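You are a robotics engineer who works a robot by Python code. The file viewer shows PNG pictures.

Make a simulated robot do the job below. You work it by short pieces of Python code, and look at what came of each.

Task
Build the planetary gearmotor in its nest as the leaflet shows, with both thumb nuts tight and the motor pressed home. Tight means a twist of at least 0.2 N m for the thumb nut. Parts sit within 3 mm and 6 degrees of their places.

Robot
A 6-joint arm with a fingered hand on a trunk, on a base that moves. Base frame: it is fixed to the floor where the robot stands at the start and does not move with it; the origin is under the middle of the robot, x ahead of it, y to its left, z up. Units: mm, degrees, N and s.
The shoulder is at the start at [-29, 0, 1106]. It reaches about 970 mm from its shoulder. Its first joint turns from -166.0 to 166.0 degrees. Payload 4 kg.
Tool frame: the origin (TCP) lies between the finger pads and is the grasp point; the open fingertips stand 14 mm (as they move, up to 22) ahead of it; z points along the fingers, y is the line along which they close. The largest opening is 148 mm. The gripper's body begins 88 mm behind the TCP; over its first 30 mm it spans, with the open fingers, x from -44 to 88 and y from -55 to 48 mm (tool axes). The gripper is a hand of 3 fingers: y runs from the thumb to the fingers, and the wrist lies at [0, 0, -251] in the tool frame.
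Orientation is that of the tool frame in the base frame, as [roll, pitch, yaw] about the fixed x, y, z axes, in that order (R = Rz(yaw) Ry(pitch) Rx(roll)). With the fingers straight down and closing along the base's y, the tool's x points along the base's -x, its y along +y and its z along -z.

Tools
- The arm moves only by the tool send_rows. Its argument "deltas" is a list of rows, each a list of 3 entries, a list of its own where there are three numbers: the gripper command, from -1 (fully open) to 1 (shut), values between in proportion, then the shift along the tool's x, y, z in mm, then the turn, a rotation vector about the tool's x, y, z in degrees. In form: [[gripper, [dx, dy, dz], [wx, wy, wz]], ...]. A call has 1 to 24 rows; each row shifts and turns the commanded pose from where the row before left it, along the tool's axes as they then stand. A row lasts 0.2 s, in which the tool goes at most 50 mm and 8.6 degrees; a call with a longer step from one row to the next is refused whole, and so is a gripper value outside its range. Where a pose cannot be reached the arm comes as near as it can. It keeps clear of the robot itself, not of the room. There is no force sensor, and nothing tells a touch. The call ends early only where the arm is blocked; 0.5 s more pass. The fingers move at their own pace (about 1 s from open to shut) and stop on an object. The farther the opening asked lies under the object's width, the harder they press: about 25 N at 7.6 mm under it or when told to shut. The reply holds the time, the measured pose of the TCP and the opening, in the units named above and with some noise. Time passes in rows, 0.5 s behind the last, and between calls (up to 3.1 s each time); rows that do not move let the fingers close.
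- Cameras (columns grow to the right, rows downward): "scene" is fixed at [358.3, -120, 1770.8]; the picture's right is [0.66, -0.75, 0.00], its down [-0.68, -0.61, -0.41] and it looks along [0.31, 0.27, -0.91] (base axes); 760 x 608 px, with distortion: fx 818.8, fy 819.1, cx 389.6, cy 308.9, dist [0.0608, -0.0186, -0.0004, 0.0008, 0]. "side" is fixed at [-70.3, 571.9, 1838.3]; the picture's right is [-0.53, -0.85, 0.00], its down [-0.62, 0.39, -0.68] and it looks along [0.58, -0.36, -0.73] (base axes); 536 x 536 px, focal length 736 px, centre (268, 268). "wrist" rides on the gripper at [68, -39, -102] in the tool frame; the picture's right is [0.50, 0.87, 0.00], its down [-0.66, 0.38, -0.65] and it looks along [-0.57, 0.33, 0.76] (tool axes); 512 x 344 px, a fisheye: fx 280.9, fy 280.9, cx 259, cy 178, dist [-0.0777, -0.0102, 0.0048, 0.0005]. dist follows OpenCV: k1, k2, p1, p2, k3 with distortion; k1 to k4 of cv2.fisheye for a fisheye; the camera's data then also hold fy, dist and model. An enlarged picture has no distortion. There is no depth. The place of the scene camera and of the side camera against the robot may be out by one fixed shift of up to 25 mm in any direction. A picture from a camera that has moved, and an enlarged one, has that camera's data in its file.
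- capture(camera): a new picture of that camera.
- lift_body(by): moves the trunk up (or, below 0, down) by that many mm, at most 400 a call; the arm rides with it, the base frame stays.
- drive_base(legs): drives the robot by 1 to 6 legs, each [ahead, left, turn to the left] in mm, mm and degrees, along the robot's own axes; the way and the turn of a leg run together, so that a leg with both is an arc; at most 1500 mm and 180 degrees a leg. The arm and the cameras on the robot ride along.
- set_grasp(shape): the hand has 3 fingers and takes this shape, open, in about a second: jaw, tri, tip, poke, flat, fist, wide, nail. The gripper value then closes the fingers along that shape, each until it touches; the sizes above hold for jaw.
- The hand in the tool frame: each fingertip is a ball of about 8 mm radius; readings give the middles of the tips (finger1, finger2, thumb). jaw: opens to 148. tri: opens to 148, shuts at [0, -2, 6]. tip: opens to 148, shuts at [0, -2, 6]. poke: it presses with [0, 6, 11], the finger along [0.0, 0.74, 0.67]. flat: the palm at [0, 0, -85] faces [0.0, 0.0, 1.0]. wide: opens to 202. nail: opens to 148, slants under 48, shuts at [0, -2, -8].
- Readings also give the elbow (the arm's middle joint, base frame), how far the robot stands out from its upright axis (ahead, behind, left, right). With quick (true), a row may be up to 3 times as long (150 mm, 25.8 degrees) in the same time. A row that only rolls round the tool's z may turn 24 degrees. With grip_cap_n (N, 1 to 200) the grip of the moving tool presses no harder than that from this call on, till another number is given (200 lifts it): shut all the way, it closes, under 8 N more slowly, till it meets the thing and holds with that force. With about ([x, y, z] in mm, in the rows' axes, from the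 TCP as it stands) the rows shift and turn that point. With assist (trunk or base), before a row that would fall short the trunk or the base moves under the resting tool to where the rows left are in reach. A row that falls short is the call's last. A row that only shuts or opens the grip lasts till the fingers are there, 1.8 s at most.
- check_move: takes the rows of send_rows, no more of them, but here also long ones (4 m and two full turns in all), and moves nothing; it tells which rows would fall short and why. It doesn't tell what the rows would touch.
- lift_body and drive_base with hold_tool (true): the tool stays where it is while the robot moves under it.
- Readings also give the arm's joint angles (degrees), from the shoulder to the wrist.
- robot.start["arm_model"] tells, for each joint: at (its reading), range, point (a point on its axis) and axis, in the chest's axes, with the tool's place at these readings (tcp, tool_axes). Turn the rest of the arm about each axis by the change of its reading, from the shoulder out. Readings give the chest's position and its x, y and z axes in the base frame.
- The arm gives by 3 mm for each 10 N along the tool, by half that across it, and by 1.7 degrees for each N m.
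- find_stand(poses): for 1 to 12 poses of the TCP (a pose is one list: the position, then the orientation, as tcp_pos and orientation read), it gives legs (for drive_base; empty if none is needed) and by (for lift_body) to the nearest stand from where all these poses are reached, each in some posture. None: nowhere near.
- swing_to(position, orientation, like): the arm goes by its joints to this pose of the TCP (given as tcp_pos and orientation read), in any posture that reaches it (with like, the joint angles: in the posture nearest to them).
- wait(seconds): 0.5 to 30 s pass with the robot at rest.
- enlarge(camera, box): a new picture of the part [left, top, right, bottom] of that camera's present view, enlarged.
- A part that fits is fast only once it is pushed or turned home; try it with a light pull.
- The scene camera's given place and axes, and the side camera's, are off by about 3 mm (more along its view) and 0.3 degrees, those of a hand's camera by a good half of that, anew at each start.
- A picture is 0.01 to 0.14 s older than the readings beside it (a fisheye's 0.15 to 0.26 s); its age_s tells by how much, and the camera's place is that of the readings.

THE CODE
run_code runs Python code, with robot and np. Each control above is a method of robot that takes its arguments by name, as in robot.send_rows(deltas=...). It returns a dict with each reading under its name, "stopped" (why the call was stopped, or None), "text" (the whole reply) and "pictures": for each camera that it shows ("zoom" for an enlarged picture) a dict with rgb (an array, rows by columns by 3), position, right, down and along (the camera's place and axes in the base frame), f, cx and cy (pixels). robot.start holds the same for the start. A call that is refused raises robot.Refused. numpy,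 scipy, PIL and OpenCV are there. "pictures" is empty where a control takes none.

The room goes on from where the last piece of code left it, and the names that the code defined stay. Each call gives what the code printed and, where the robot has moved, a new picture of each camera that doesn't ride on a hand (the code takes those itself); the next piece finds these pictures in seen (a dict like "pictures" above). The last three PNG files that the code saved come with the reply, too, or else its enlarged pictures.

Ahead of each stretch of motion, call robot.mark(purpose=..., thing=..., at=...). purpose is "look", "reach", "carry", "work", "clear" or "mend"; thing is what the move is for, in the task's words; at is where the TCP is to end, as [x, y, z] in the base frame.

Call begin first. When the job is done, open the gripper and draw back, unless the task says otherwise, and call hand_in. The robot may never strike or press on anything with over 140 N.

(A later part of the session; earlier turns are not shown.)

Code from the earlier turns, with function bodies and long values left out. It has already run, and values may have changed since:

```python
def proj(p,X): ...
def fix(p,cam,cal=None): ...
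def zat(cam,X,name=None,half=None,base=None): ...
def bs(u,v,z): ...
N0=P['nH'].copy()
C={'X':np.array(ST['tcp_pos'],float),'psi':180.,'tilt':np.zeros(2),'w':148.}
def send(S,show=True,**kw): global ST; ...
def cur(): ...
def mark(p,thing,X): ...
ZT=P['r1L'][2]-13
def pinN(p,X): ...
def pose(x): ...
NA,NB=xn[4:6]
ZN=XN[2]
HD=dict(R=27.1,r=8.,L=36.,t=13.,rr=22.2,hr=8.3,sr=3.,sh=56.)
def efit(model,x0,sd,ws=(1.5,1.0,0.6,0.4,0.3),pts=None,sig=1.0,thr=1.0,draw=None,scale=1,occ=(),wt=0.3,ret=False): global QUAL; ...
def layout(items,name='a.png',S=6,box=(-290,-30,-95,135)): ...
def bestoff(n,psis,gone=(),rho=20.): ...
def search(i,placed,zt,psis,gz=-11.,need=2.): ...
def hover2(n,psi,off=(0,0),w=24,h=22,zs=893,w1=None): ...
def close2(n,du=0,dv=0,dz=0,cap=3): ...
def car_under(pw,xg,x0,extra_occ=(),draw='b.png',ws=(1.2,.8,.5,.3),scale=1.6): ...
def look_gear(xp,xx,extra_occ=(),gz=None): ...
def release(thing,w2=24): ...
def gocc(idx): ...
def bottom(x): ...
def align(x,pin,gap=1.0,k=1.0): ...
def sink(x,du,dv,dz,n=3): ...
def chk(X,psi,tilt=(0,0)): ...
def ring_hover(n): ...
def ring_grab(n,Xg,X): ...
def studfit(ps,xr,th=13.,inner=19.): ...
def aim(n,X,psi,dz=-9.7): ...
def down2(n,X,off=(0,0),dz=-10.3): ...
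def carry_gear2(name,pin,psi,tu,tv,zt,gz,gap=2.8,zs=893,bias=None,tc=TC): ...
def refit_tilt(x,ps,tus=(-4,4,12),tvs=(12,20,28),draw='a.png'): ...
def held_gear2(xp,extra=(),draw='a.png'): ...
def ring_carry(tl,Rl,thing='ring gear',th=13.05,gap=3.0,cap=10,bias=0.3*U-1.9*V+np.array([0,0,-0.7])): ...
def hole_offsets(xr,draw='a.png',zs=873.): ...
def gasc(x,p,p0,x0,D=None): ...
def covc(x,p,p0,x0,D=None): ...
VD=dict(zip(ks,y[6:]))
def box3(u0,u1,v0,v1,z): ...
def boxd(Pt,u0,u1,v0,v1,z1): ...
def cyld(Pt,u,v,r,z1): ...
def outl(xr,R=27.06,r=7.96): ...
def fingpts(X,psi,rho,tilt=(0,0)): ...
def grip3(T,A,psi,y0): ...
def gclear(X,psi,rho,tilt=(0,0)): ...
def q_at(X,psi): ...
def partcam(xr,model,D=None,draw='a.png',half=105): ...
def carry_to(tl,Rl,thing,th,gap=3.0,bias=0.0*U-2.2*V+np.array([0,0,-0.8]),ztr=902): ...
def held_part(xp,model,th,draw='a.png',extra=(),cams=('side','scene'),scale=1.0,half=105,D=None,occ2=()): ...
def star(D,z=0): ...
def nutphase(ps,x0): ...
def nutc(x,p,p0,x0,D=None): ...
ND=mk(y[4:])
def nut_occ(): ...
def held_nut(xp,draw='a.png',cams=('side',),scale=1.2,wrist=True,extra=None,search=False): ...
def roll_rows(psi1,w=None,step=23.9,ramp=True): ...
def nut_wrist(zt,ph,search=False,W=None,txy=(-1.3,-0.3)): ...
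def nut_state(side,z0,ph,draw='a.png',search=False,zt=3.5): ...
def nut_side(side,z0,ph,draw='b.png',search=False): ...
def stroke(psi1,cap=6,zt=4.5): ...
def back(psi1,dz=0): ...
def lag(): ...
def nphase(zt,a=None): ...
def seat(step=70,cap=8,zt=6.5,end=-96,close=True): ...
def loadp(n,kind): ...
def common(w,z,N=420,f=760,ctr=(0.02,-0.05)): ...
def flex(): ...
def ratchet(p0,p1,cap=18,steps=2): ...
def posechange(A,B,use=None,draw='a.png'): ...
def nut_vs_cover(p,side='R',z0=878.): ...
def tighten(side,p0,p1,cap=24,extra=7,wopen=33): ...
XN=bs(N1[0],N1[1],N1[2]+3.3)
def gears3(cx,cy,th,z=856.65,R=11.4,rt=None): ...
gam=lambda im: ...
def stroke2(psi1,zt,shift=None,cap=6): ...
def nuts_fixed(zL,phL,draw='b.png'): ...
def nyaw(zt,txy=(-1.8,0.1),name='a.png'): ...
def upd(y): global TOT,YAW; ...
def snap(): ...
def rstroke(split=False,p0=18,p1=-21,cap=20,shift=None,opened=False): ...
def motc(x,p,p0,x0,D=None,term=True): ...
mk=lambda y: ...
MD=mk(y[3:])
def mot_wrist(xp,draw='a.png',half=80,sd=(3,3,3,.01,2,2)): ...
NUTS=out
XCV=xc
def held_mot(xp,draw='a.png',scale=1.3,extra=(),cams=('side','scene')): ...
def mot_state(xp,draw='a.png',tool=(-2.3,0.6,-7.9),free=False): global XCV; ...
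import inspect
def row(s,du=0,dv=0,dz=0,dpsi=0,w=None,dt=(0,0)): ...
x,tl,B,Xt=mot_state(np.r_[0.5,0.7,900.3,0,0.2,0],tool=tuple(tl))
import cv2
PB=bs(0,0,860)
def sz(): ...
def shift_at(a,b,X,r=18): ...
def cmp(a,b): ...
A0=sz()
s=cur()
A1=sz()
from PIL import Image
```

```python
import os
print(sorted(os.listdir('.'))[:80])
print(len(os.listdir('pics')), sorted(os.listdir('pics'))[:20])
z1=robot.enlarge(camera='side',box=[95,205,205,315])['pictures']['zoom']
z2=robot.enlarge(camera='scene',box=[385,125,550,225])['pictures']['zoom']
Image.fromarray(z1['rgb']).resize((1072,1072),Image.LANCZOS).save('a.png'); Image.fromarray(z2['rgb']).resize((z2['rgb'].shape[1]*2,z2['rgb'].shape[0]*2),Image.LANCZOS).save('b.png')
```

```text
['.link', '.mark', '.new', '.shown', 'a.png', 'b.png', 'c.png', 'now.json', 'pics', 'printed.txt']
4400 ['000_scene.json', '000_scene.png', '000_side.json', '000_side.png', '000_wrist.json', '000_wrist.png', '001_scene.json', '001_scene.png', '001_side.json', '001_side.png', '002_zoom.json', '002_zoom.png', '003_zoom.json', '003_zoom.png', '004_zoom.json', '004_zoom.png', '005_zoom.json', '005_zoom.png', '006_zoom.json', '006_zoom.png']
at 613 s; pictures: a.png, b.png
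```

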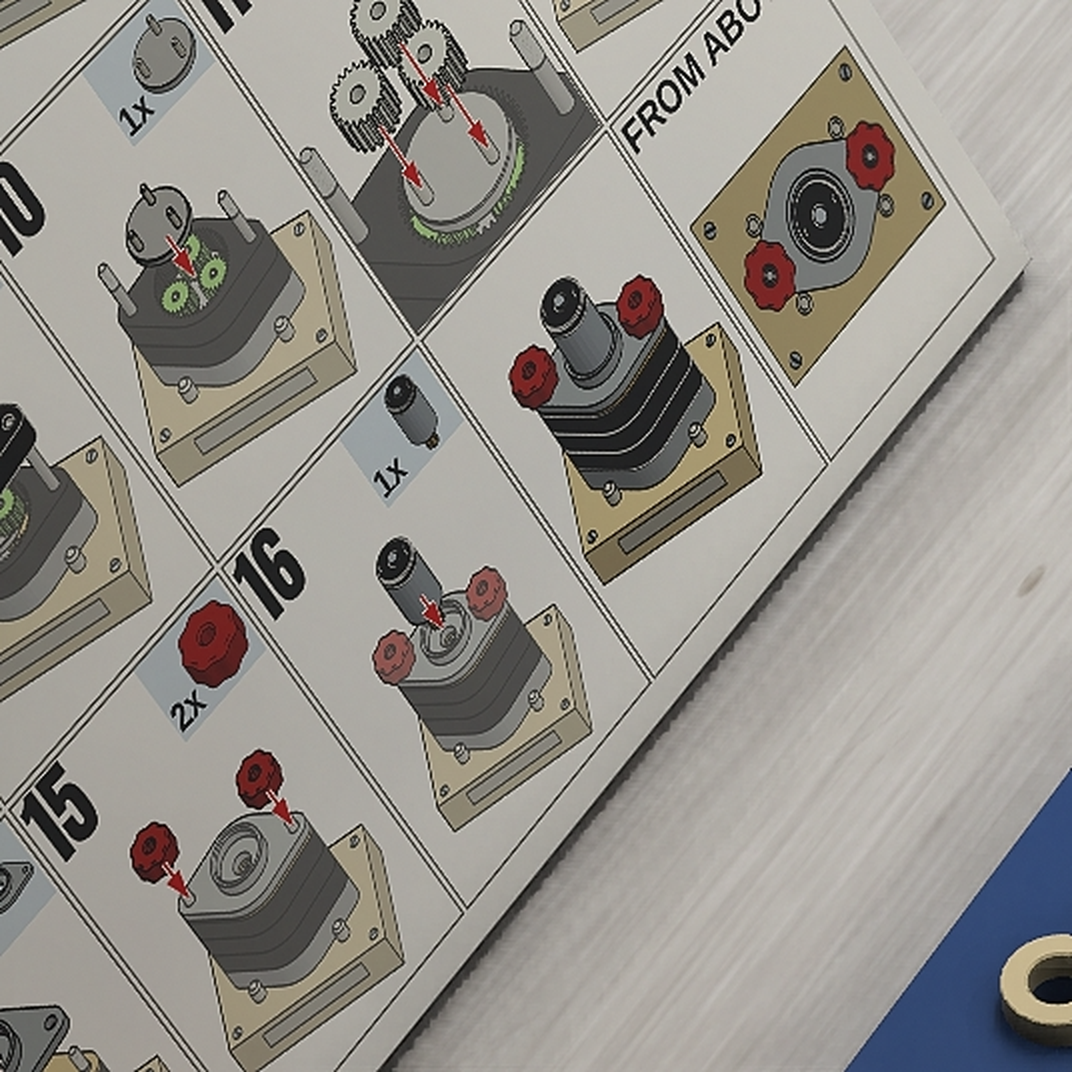

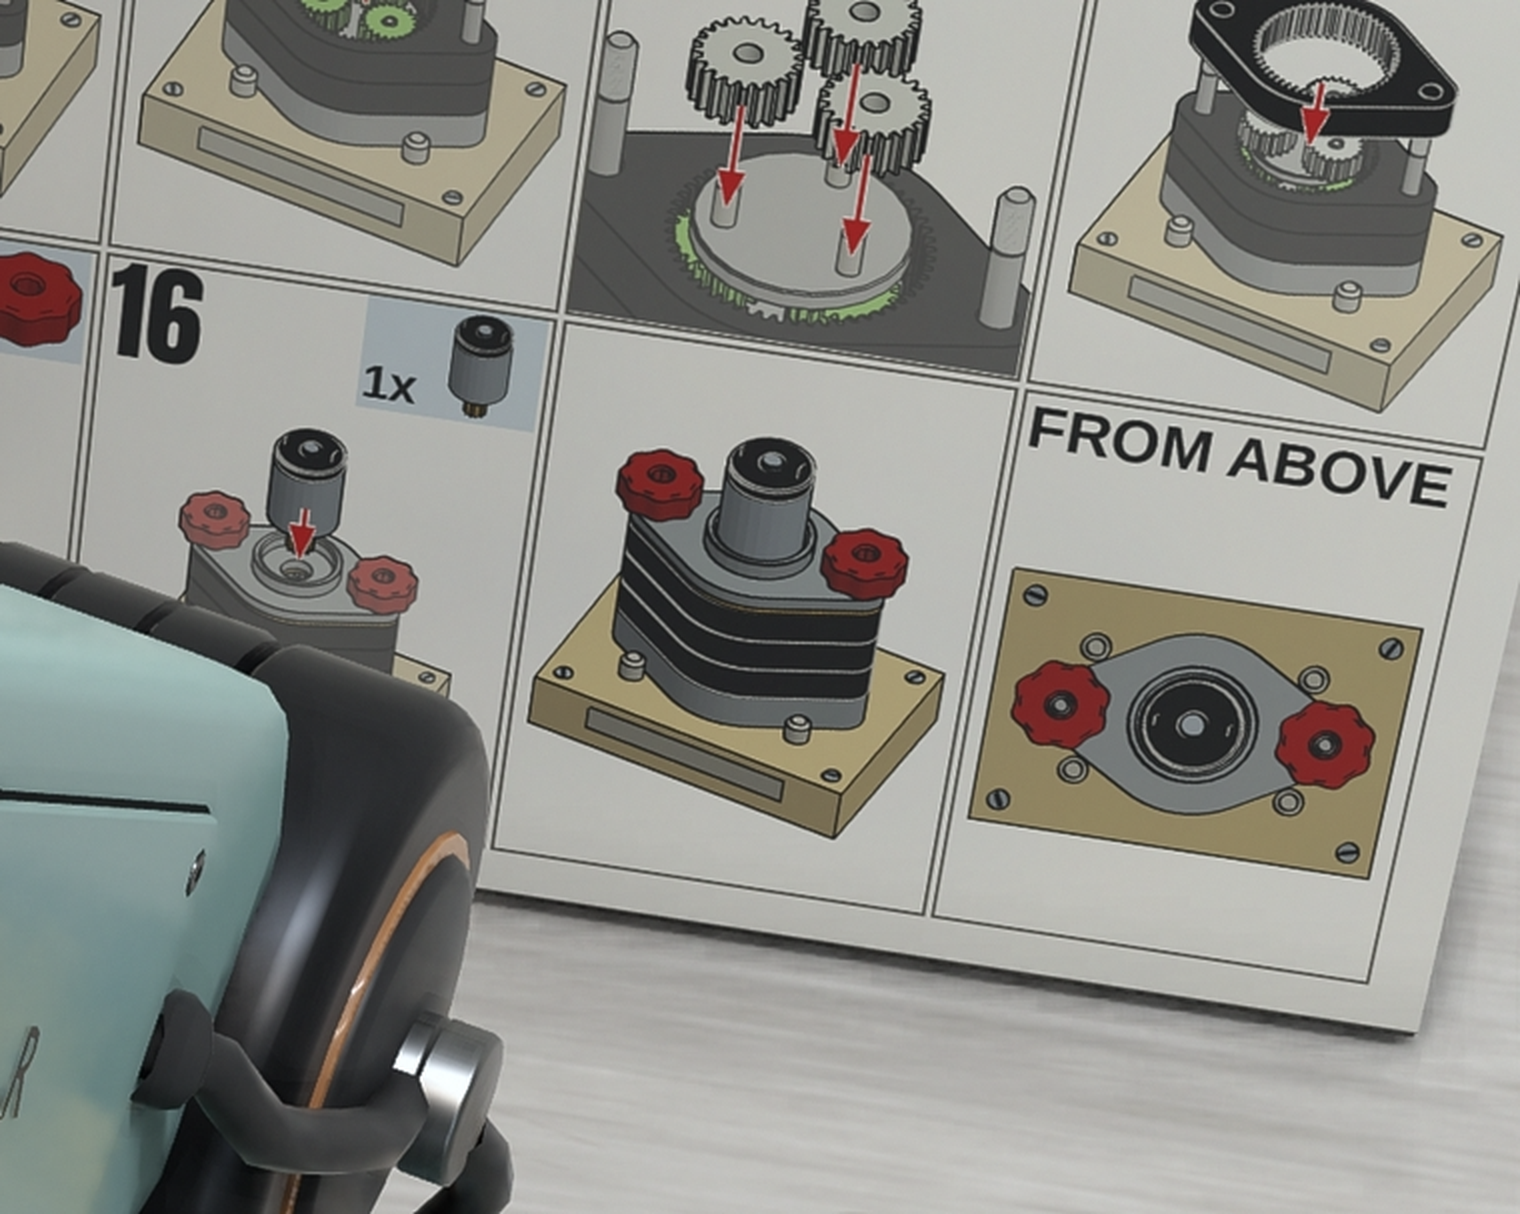

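```python
z3=robot.enlarge(camera='scene',box=[436,163,496,219])['pictures']['zoom']
print(z3['rgb'].shape)
im=Image.fromarray(z3['rgb']); k=2
im.resize((im.width*k,im.height*k),Image.LANCZOS).save('a.png')
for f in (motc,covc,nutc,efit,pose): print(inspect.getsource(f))
print(NUTS,XCV)
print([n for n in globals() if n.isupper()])
```

```text
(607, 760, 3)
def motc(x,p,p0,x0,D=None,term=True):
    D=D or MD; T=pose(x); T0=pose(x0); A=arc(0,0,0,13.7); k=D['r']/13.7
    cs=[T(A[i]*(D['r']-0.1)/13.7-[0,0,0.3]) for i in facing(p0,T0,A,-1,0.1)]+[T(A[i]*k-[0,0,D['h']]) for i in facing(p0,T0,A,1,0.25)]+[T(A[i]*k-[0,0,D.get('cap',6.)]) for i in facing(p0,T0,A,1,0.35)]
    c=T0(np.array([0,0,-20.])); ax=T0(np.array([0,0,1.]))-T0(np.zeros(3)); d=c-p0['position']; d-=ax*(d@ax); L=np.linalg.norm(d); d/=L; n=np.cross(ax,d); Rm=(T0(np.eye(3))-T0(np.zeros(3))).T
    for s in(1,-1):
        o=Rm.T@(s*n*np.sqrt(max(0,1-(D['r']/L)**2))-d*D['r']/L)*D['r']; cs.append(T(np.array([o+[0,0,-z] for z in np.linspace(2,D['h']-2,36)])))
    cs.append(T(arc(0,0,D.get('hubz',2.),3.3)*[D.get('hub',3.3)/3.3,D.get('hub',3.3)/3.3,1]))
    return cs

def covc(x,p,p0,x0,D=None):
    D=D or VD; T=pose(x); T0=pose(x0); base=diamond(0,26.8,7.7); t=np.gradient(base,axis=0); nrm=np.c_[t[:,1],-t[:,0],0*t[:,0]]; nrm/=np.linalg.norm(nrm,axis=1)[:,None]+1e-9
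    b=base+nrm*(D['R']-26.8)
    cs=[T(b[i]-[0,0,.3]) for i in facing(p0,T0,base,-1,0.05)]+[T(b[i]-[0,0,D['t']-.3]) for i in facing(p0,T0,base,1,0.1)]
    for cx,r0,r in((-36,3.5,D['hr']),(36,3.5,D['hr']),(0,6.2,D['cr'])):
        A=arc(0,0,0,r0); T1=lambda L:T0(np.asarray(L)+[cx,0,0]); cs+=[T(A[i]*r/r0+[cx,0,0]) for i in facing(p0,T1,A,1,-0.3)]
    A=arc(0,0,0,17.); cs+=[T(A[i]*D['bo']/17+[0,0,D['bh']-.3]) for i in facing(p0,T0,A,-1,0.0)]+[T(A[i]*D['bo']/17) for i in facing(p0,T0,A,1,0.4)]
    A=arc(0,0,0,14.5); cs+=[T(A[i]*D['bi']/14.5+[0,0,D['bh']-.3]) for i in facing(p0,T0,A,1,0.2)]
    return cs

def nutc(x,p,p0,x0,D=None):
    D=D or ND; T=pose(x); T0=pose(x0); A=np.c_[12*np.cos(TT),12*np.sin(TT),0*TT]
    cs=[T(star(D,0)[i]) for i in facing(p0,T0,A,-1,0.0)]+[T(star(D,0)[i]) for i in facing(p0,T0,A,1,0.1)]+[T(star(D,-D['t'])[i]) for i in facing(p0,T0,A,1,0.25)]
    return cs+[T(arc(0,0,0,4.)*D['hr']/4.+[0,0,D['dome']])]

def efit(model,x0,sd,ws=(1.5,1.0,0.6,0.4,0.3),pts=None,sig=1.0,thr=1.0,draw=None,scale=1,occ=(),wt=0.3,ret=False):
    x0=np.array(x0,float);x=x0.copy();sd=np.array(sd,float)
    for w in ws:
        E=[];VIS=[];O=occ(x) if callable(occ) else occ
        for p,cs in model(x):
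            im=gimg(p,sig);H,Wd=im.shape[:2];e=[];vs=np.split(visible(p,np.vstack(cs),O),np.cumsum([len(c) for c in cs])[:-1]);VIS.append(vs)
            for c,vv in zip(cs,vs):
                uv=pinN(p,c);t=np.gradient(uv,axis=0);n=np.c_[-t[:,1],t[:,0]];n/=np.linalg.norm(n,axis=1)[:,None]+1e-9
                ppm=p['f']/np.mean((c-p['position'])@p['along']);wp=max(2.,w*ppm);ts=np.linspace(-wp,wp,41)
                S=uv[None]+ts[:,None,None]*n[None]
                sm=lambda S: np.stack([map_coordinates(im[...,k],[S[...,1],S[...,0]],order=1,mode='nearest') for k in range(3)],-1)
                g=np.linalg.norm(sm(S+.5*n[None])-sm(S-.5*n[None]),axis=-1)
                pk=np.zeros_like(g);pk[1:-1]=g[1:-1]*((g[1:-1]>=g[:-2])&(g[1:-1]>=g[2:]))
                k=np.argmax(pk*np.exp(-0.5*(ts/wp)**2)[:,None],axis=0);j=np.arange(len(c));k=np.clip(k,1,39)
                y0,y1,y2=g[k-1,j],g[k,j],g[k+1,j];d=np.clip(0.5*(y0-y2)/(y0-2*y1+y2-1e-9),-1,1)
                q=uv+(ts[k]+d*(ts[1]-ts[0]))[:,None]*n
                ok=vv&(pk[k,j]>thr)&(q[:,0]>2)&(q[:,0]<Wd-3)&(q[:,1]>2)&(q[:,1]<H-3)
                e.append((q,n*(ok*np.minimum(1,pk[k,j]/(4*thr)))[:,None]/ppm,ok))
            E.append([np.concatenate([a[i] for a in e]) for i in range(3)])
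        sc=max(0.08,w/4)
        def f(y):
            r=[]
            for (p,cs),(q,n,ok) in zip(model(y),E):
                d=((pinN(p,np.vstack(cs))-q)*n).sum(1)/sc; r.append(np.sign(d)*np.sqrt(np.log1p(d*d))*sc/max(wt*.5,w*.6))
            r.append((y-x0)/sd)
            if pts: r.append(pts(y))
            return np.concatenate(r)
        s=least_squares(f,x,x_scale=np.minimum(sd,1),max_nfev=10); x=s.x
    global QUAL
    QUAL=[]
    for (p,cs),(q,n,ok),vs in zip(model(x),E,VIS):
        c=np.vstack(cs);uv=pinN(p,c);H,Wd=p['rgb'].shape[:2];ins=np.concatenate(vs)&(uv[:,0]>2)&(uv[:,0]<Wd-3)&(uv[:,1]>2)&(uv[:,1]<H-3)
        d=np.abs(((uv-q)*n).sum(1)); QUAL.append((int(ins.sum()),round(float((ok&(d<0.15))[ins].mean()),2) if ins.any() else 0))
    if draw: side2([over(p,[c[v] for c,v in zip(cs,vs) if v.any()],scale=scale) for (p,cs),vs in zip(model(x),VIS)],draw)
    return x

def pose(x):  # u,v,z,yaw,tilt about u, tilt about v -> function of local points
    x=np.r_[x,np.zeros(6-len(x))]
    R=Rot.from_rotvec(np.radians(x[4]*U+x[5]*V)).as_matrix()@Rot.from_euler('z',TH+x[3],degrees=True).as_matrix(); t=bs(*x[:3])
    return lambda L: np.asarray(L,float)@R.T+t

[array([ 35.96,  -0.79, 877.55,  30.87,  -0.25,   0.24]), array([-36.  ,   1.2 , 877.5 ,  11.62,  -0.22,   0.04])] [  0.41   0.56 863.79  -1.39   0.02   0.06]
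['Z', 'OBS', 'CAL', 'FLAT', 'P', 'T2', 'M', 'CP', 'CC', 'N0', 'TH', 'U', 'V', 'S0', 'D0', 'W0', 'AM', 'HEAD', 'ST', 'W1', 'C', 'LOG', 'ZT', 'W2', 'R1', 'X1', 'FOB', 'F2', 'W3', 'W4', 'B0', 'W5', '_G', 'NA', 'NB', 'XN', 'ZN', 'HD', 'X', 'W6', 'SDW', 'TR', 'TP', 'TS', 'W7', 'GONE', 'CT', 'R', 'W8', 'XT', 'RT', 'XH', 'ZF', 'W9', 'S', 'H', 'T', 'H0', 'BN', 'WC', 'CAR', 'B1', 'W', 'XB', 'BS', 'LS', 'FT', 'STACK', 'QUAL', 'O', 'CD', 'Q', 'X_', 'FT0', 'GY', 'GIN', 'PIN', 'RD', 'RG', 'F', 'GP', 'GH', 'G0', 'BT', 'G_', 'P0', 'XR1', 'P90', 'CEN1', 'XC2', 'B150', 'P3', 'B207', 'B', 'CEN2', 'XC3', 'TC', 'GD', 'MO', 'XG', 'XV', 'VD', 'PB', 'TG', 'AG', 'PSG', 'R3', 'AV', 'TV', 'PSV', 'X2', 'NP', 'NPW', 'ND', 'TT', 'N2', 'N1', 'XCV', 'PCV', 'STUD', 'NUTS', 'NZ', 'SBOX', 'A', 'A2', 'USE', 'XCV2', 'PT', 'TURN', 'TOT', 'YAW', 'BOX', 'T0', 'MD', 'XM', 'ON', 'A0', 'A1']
at 613 s; pictures: a.png
```

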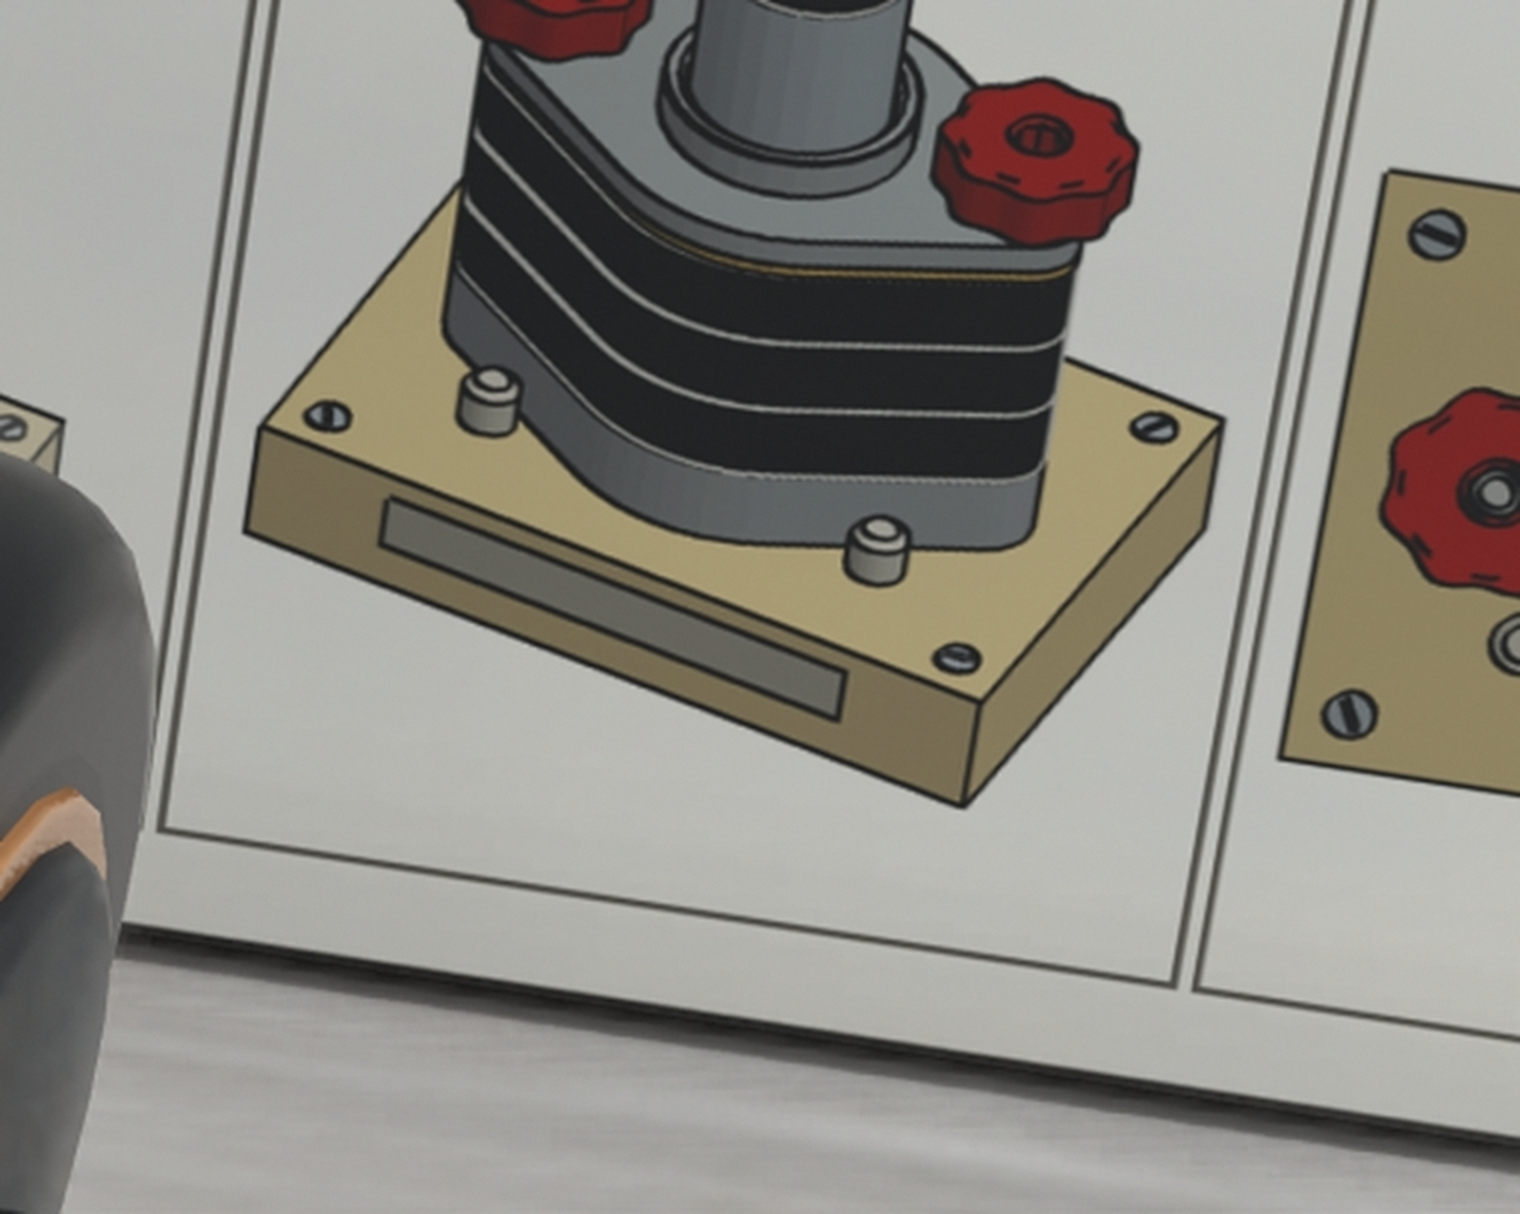

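```python
z3=robot.enlarge(camera='scene',box=[433,152,495,202])['pictures']['zoom']
print(z3['rgb'].shape)
im=Image.fromarray(z3['rgb']); k=2
im.resize((im.width*k,im.height*k),Image.LANCZOS).save('a.png')
print(MD,VD,ND,ZN,ZT,HD)
print(N0,NA if np.size(NA)<30 else np.shape(NA),XN)
```

```text
(607, 760, 3)
{'r': np.float64(14.02854598009168), 'h': np.float64(35.992124538382456), 'cap': np.float64(3.1168396939556655), 'hub': np.float64(3.9894079745325945), 'hubz': np.float64(2.456166881915122)} {'R': np.float64(27.08186469199154), 't': np.float64(4.961887026530394), 'hr': np.float64(3.5513259026549515), 'cr': 6.44, 'bo': 17.18, 'bi': 15.23, 'bh': 7.31} {'r': np.float64(12.773167013948939), 'a': np.float64(0.6281426977875157), 't': np.float64(9.038344235818515), 'hr': np.float64(4.15684393142321), 'dome': np.float64(1.0742179526915352)} 803.1861165349176 781.3256106615913 {'R': np.float64(26.7913695741544), 'r': 8.0, 'L': 36.0, 't': np.float64(14.613318502638657), 'rr': np.float64(22.322546442139124), 'hr': np.float64(8.348367036207726), 'sr': np.float64(2.859311793389731), 'sh': 56.0}
[652.25 129.58 803.21] 54.94929116104841 [619.34 402.71 808.28]
at 613 s; pictures: a.png
```

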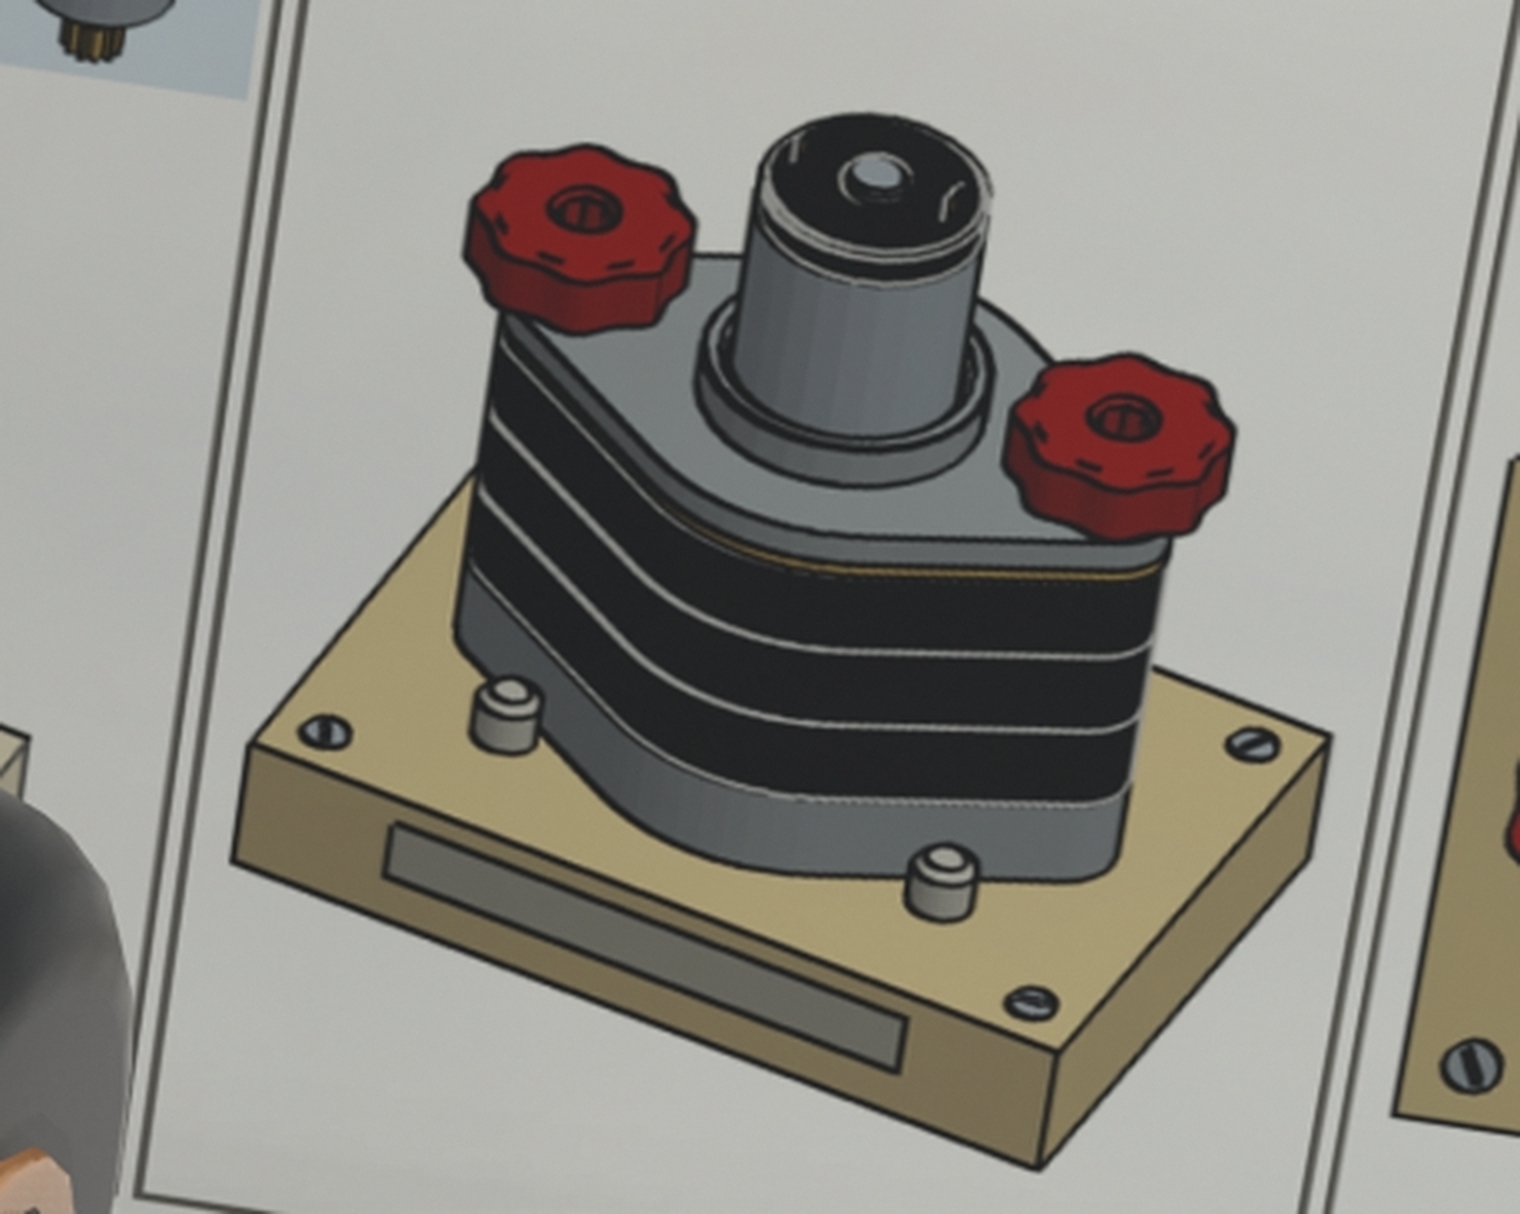

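```python
print(NA,NB)
P3d=np.array([[-NA,-NB,ZN],[-NA,-NB,ZT],[NA,-NB,ZN],[NA,-NB,ZT],[NA,NB,ZN],[NA,NB,ZT],[-36,0,878.6],[36,0,878.6]])-[0,0,840]
P2d=np.array([[251,743],[233,861],[1058,1051],[1040,1169],[1331,736],[1309,857],[585,209],[1124,417]],float)
def dlt(P3,P2):
    A=[];b=[]
    for X,(u,v) in zip(P3,P2):
        A.append(np.r_[X,1,0,0,0,0,-u*X]);b.append(u);A.append(np.r_[0,0,0,0,X,1,-v*X]);b.append(v)
    return np.r_[np.linalg.lstsq(np.array(A),np.array(b),rcond=None)[0],1].reshape(3,4)
Pm=dlt(P3d,P2d)
def pj(X):
    h=(np.atleast_2d(X)-[0,0,840])@Pm[:,:3].T+Pm[:,3]; return h[:,:2]/h[:,2:]
print(np.round(pj(P3d+[0,0,840])-P2d,1))
for z in(898,900,901,902,903,904,905): print(z,pj([0,0,z]))
from PIL import ImageDraw
im=Image.fromarray(z3['rgb']).resize((760*4,607*4),Image.LANCZOS); d=ImageDraw.Draw(im)
t=np.linspace(0,2*np.pi,90)
def circ(r,z,col,c=(0,0)):
    for u,v in pj(np.c_[c[0]+r*np.cos(t),c[1]+r*np.sin(t),z+0*t])*2: d.ellipse([u-1.5,v-1.5,u+1.5,v+1.5],fill=col)
zt=900.5
circ(17.18,871.05,'yellow');circ(17.18,863.8,'yellow');circ(14.03,zt-3.12,'red');circ(13.93,zt-.3,'cyan');circ(3.3,zt+2.46,'magenta');circ(4.16,878.6,'white',(36,0));circ(4.16,878.6,'white',(-36,0))
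im.crop((900,150,2560,1200)).save('a.png')
```

```text
54.94929116104841 37.89253554460343
[[-0.5 -1.4]
 [ 0.7  1.2]
 [ 0.8 -0.5]
 [-1.   0.4]
 [-0.4 -0.5]
 [ 0.4  0.2]
 [-0.3  0.2]
 [ 0.3  0.4]]
898 [[872.34 202.17]]
900 [[874.15 190.65]]
901 [[875.05 184.89]]
902 [[875.95 179.13]]
903 [[876.86 173.37]]
904 [[877.76 167.6 ]]
905 [[878.66 161.83]]
at 613 s; pictures: a.png
```

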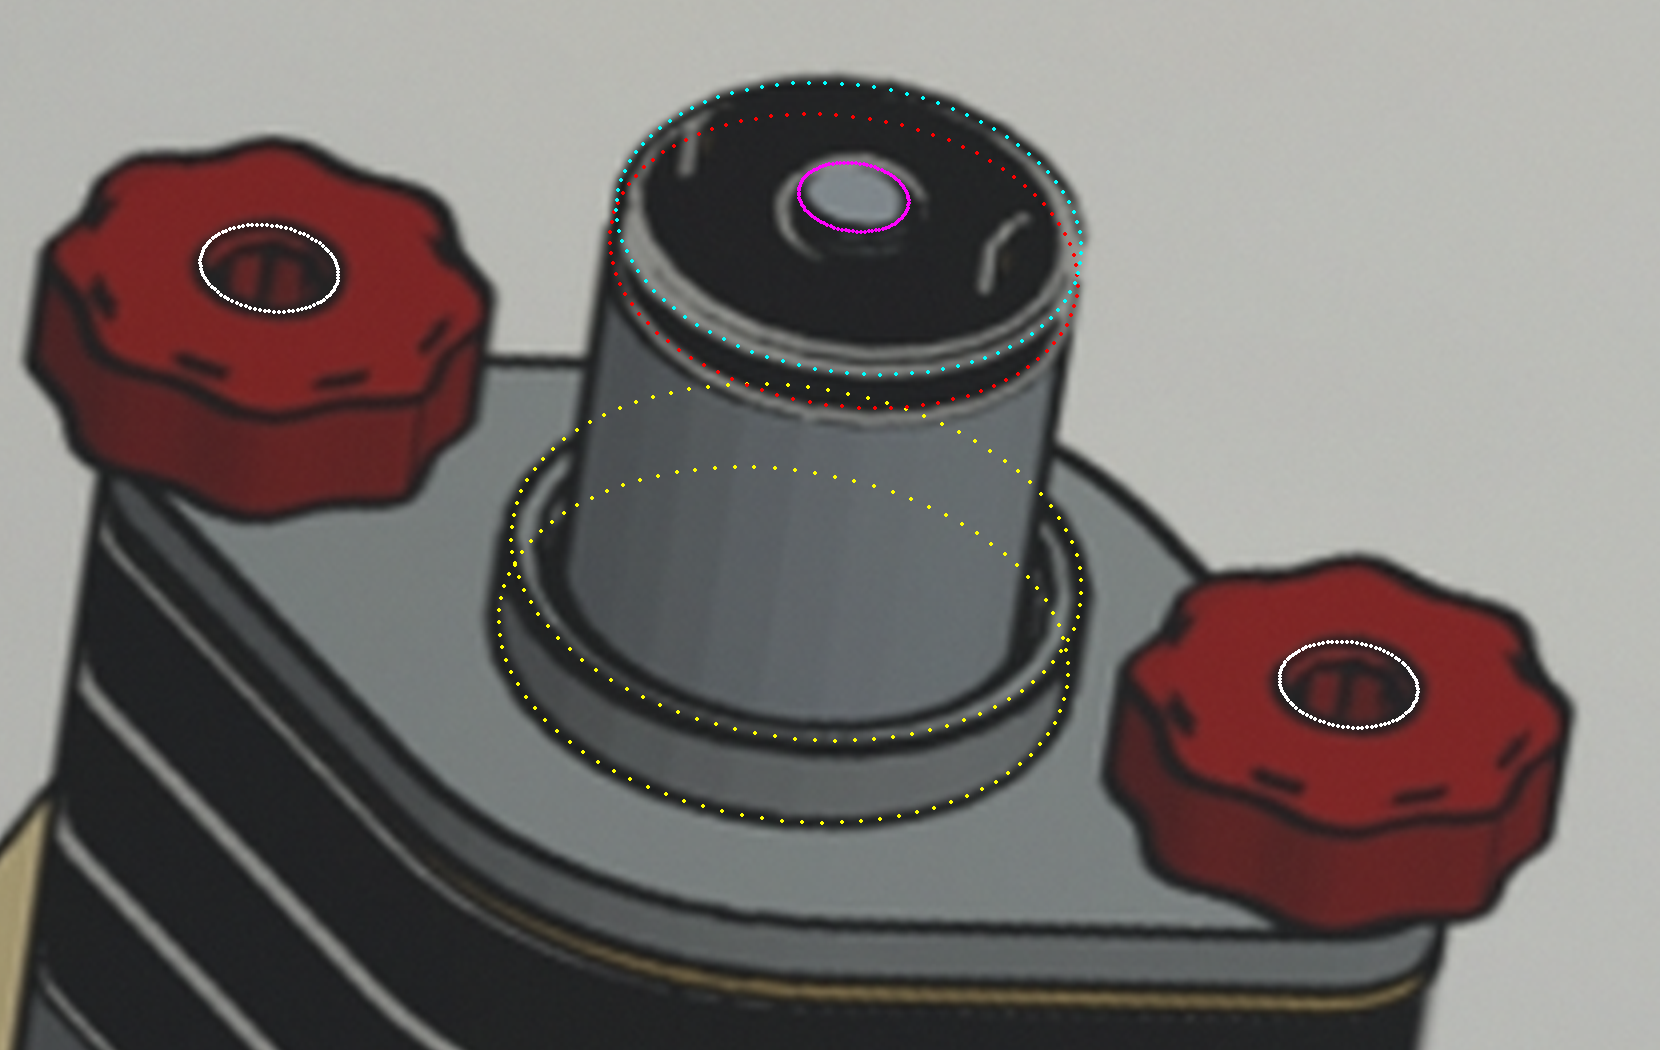

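```python
mark('work','motor',C['X']+[0,0,-3])
s=cur()
send([row(s,0.1,0,-d) for d in (2,4,6.5,9,11.5,14,15.5,15.5)],grip_cap_n=200)
A2=sz(); cmp(A0,A2)
x,tl,B,Xt=mot_state(np.r_[0.5,0.7,900.3,0,0.2,0],tool=tuple(tl))
```

```text
t=614.8 tb=[ -2.63   1.88 889.4 ] psi=-31.6 err(uvz)=[-1.67  0.73  8.71] rot=[ 0.32 -0.42 -0.22] w=24.4 q6=108.8 tips=[[16.6, 10.5, 3.8], [-16.8, 11.1, 5.5], [0.2, -16.4, 5.5]]
motor top (array([ 0.74, -1.19]), 0.99, 'as dz', 0.5)
left nut (array([ 0.05, -0.24]), 0.99, 'as dz', 0.1)
right nut (array([ 0.09, -0.22]), 0.98, 'as dz', 0.1)
ring edge (array([ 0.08, -0.23]), 0.99, 'as dz', 0.1)
true TCP [  1.16   2.28 888.37] minus command [2.11 1.13 7.68] rot [ 0.26 -0.51 -0.4 ]
in tool [ -2.06   1.42 -11.14] [(147, 0.61)] | stack shift [0.17 0.18 0.18] [(114, 0.68), (363, 0.89)] | motor [  1.1    0.88 900.63   0.    -0.71   0.1 ] [(129, 0.56), (126, 0.74)]
boss [0.58 0.74] bottom-boss [ 0.45 -0.32 -0.22] pinion-boss [  0.42  -0.52 -16.22]
at 615 s; pictures: scene, side, a.png
```

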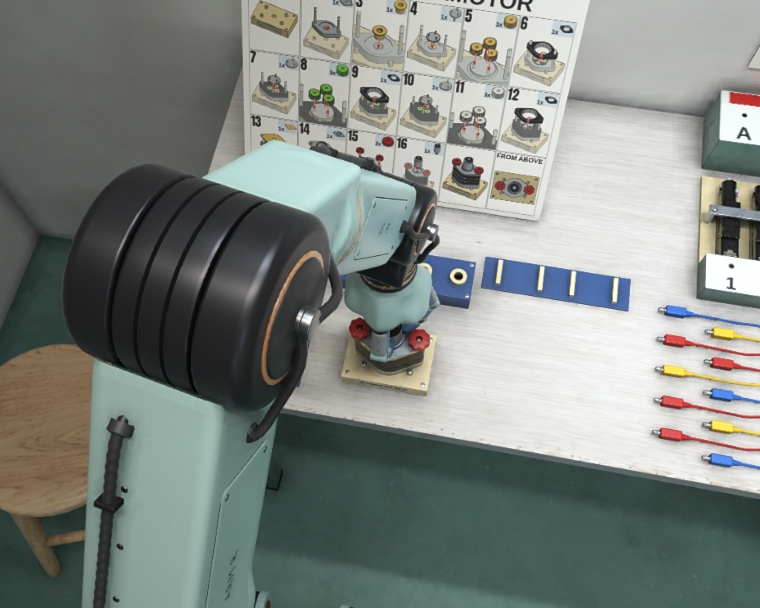

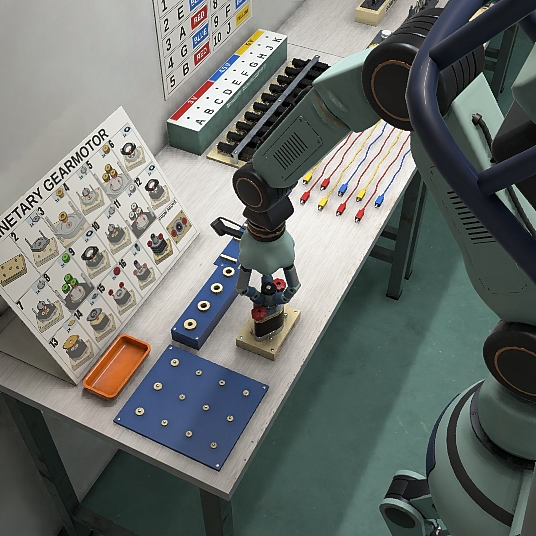

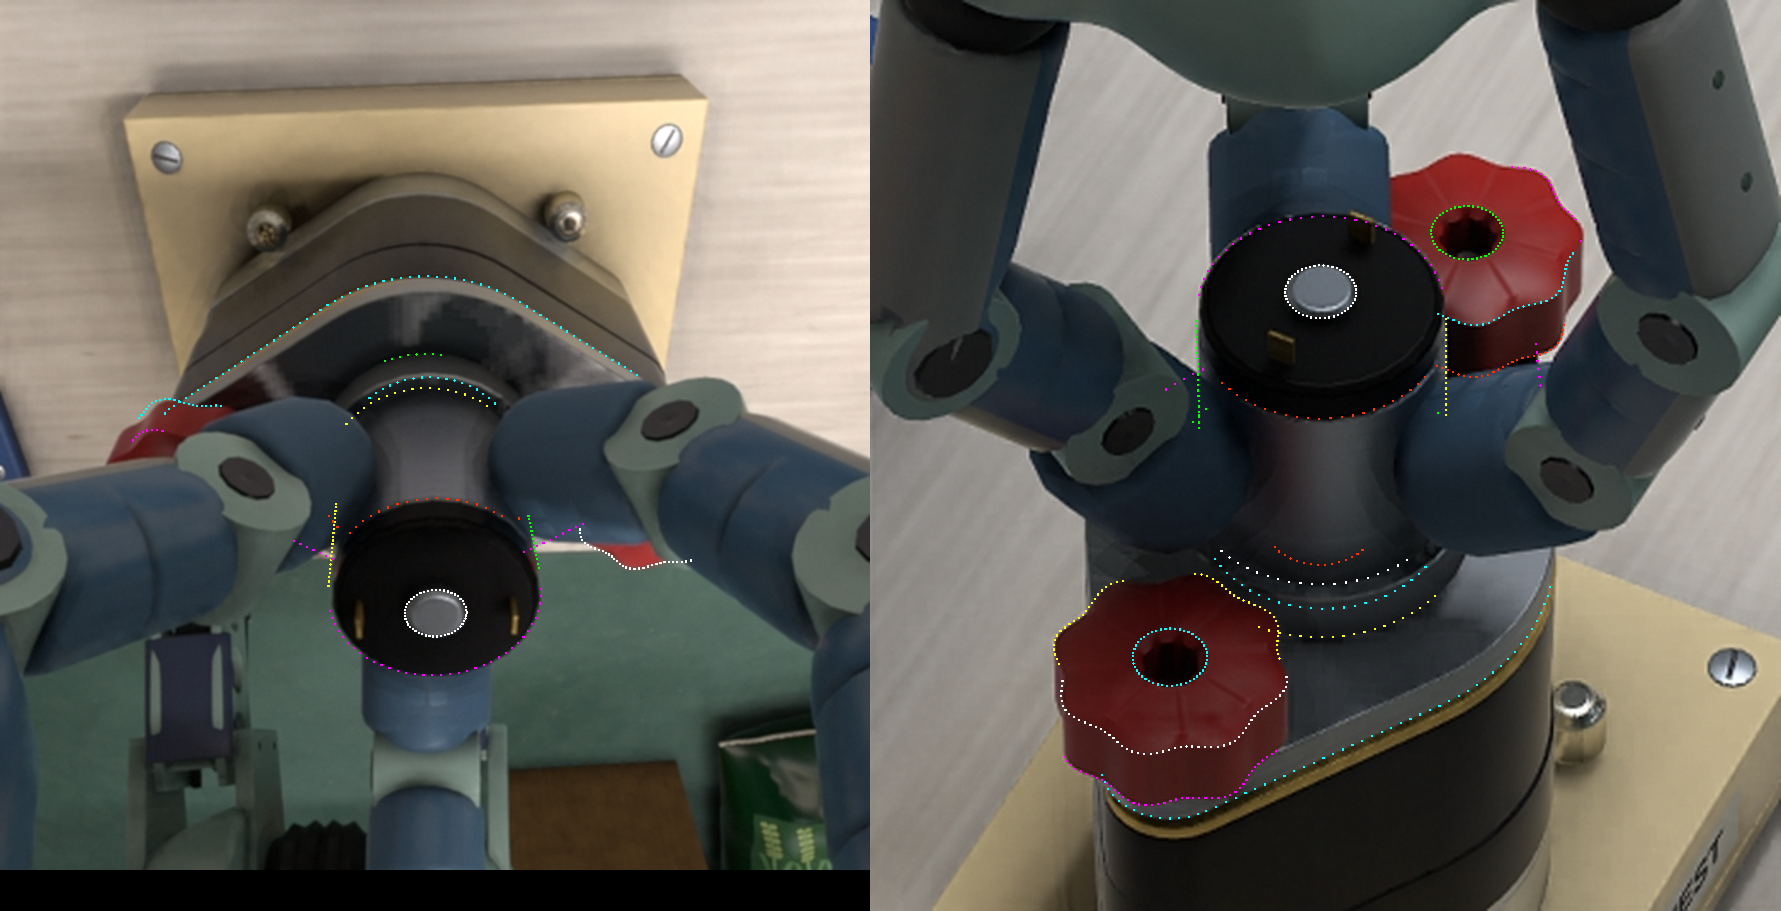

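```python
psd=fix(zat('side',bs(0.5,0.7,884),half=24),'side')
def overl(p,curves,k=3,cols=('red','cyan','yellow','magenta','white','lime','orange')):
    im=Image.fromarray((255*(p['rgb']/255.)**0.6).astype(np.uint8)).resize((p['rgb'].shape[1]*k,p['rgb'].shape[0]*k),Image.LANCZOS); d=ImageDraw.Draw(im)
    for i,c in enumerate(curves):
        for u,v in (pinN(p,c)+0.5)*k: d.ellipse([u-1,v-1,u+1,v+1],fill=cols[i%len(cols)])
    return im
def ring(u,v,z,r,n=60):
    t=np.linspace(0,2*np.pi,n,endpoint=False); return np.array([bs(u+r*np.cos(a),v+r*np.sin(a),z) for a in t])
u0,v0=0.9,0.8
cs=[ring(u0,v0,896.3,14),ring(u0,v0,900.3,14),ring(u0,v0,901.3,13),ring(u0,v0,903.3,3.3,30),ring(36.1,-0.5,878.6,4.16,30),ring(-35.85,1.3,878.6,4.16,30),ring(0.58,0.74,863.8,17.18)]
overl(psd,cs).save('a.png')
```

```text
at 615 s; pictures: a.png
```

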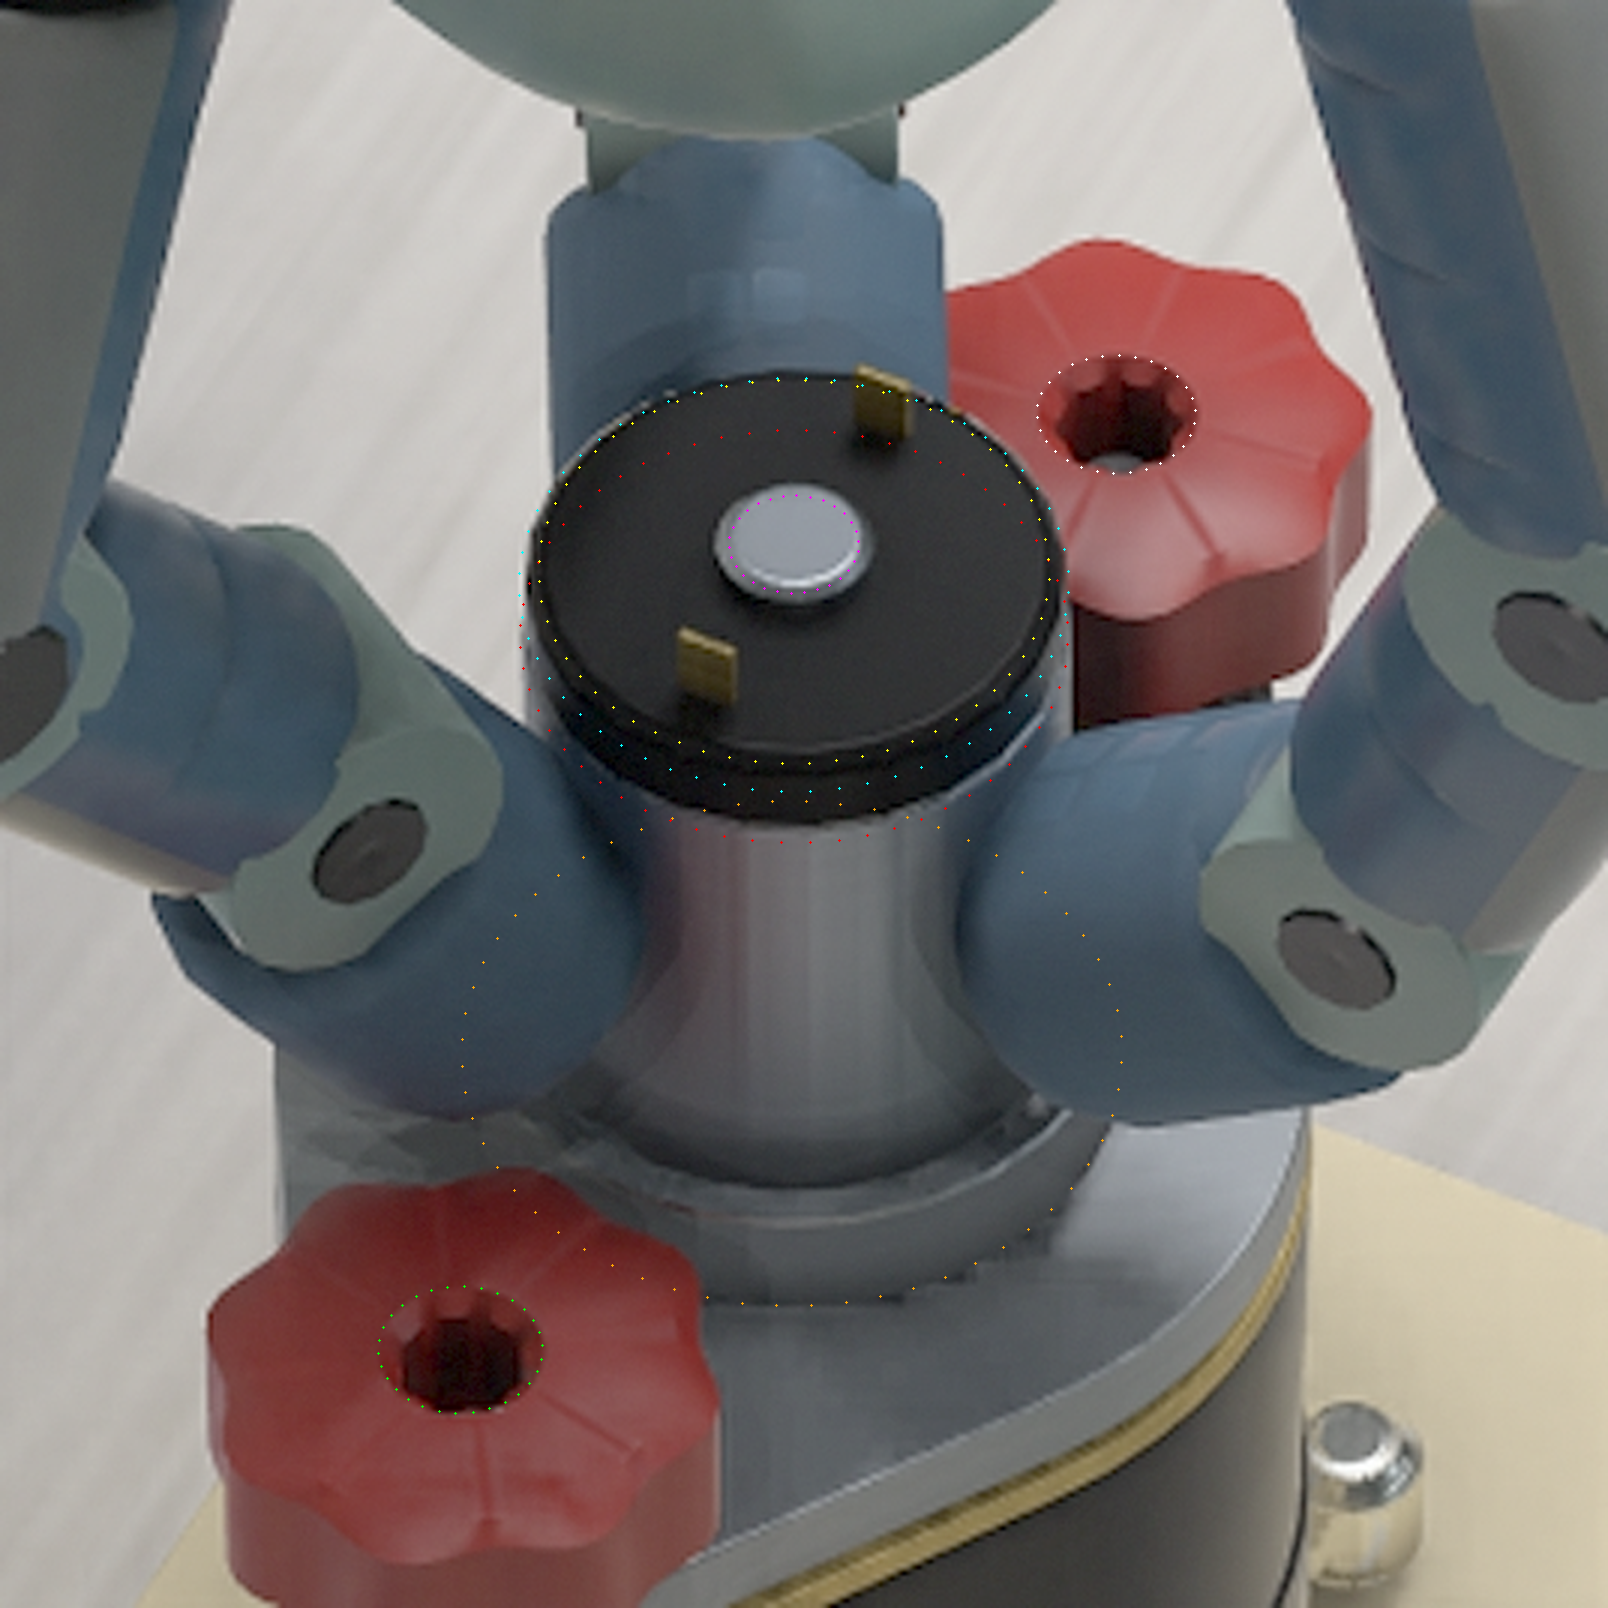

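```python
s=cur()
send([row(s,0,0,d) for d in (3,6,8.5,10,11,12)])
A3=sz(); cmp(A2,A3)
Image.fromarray(np.hstack([A2['rgb'],A3['rgb']])).save('b.png')
```

```text
t=616.3 tb=[ -1.5    1.43 893.  ] psi=-31.6 err(uvz)=[-0.54  0.28  0.31] rot=[ 0.17 -0.09 -0.22] w=23.7 q6=108.8 tips=[[16.6, 10.5, 3.8], [-16.8, 11.1, 5.5], [0.2, -16.4, 5.5]]
motor top (array([1.28, 0.57]), 0.98, 'as dz', -0.24)
left nut (array([0.1 , 0.02]), 0.99, 'as dz', -0.01)
right nut (array([ 0.16, -0.12]), 0.99, 'as dz', 0.05)
ring edge (array([ 0.07, -0.2 ]), 0.99, 'as dz', 0.09)
at 616 s; pictures: scene, side, b.png
```

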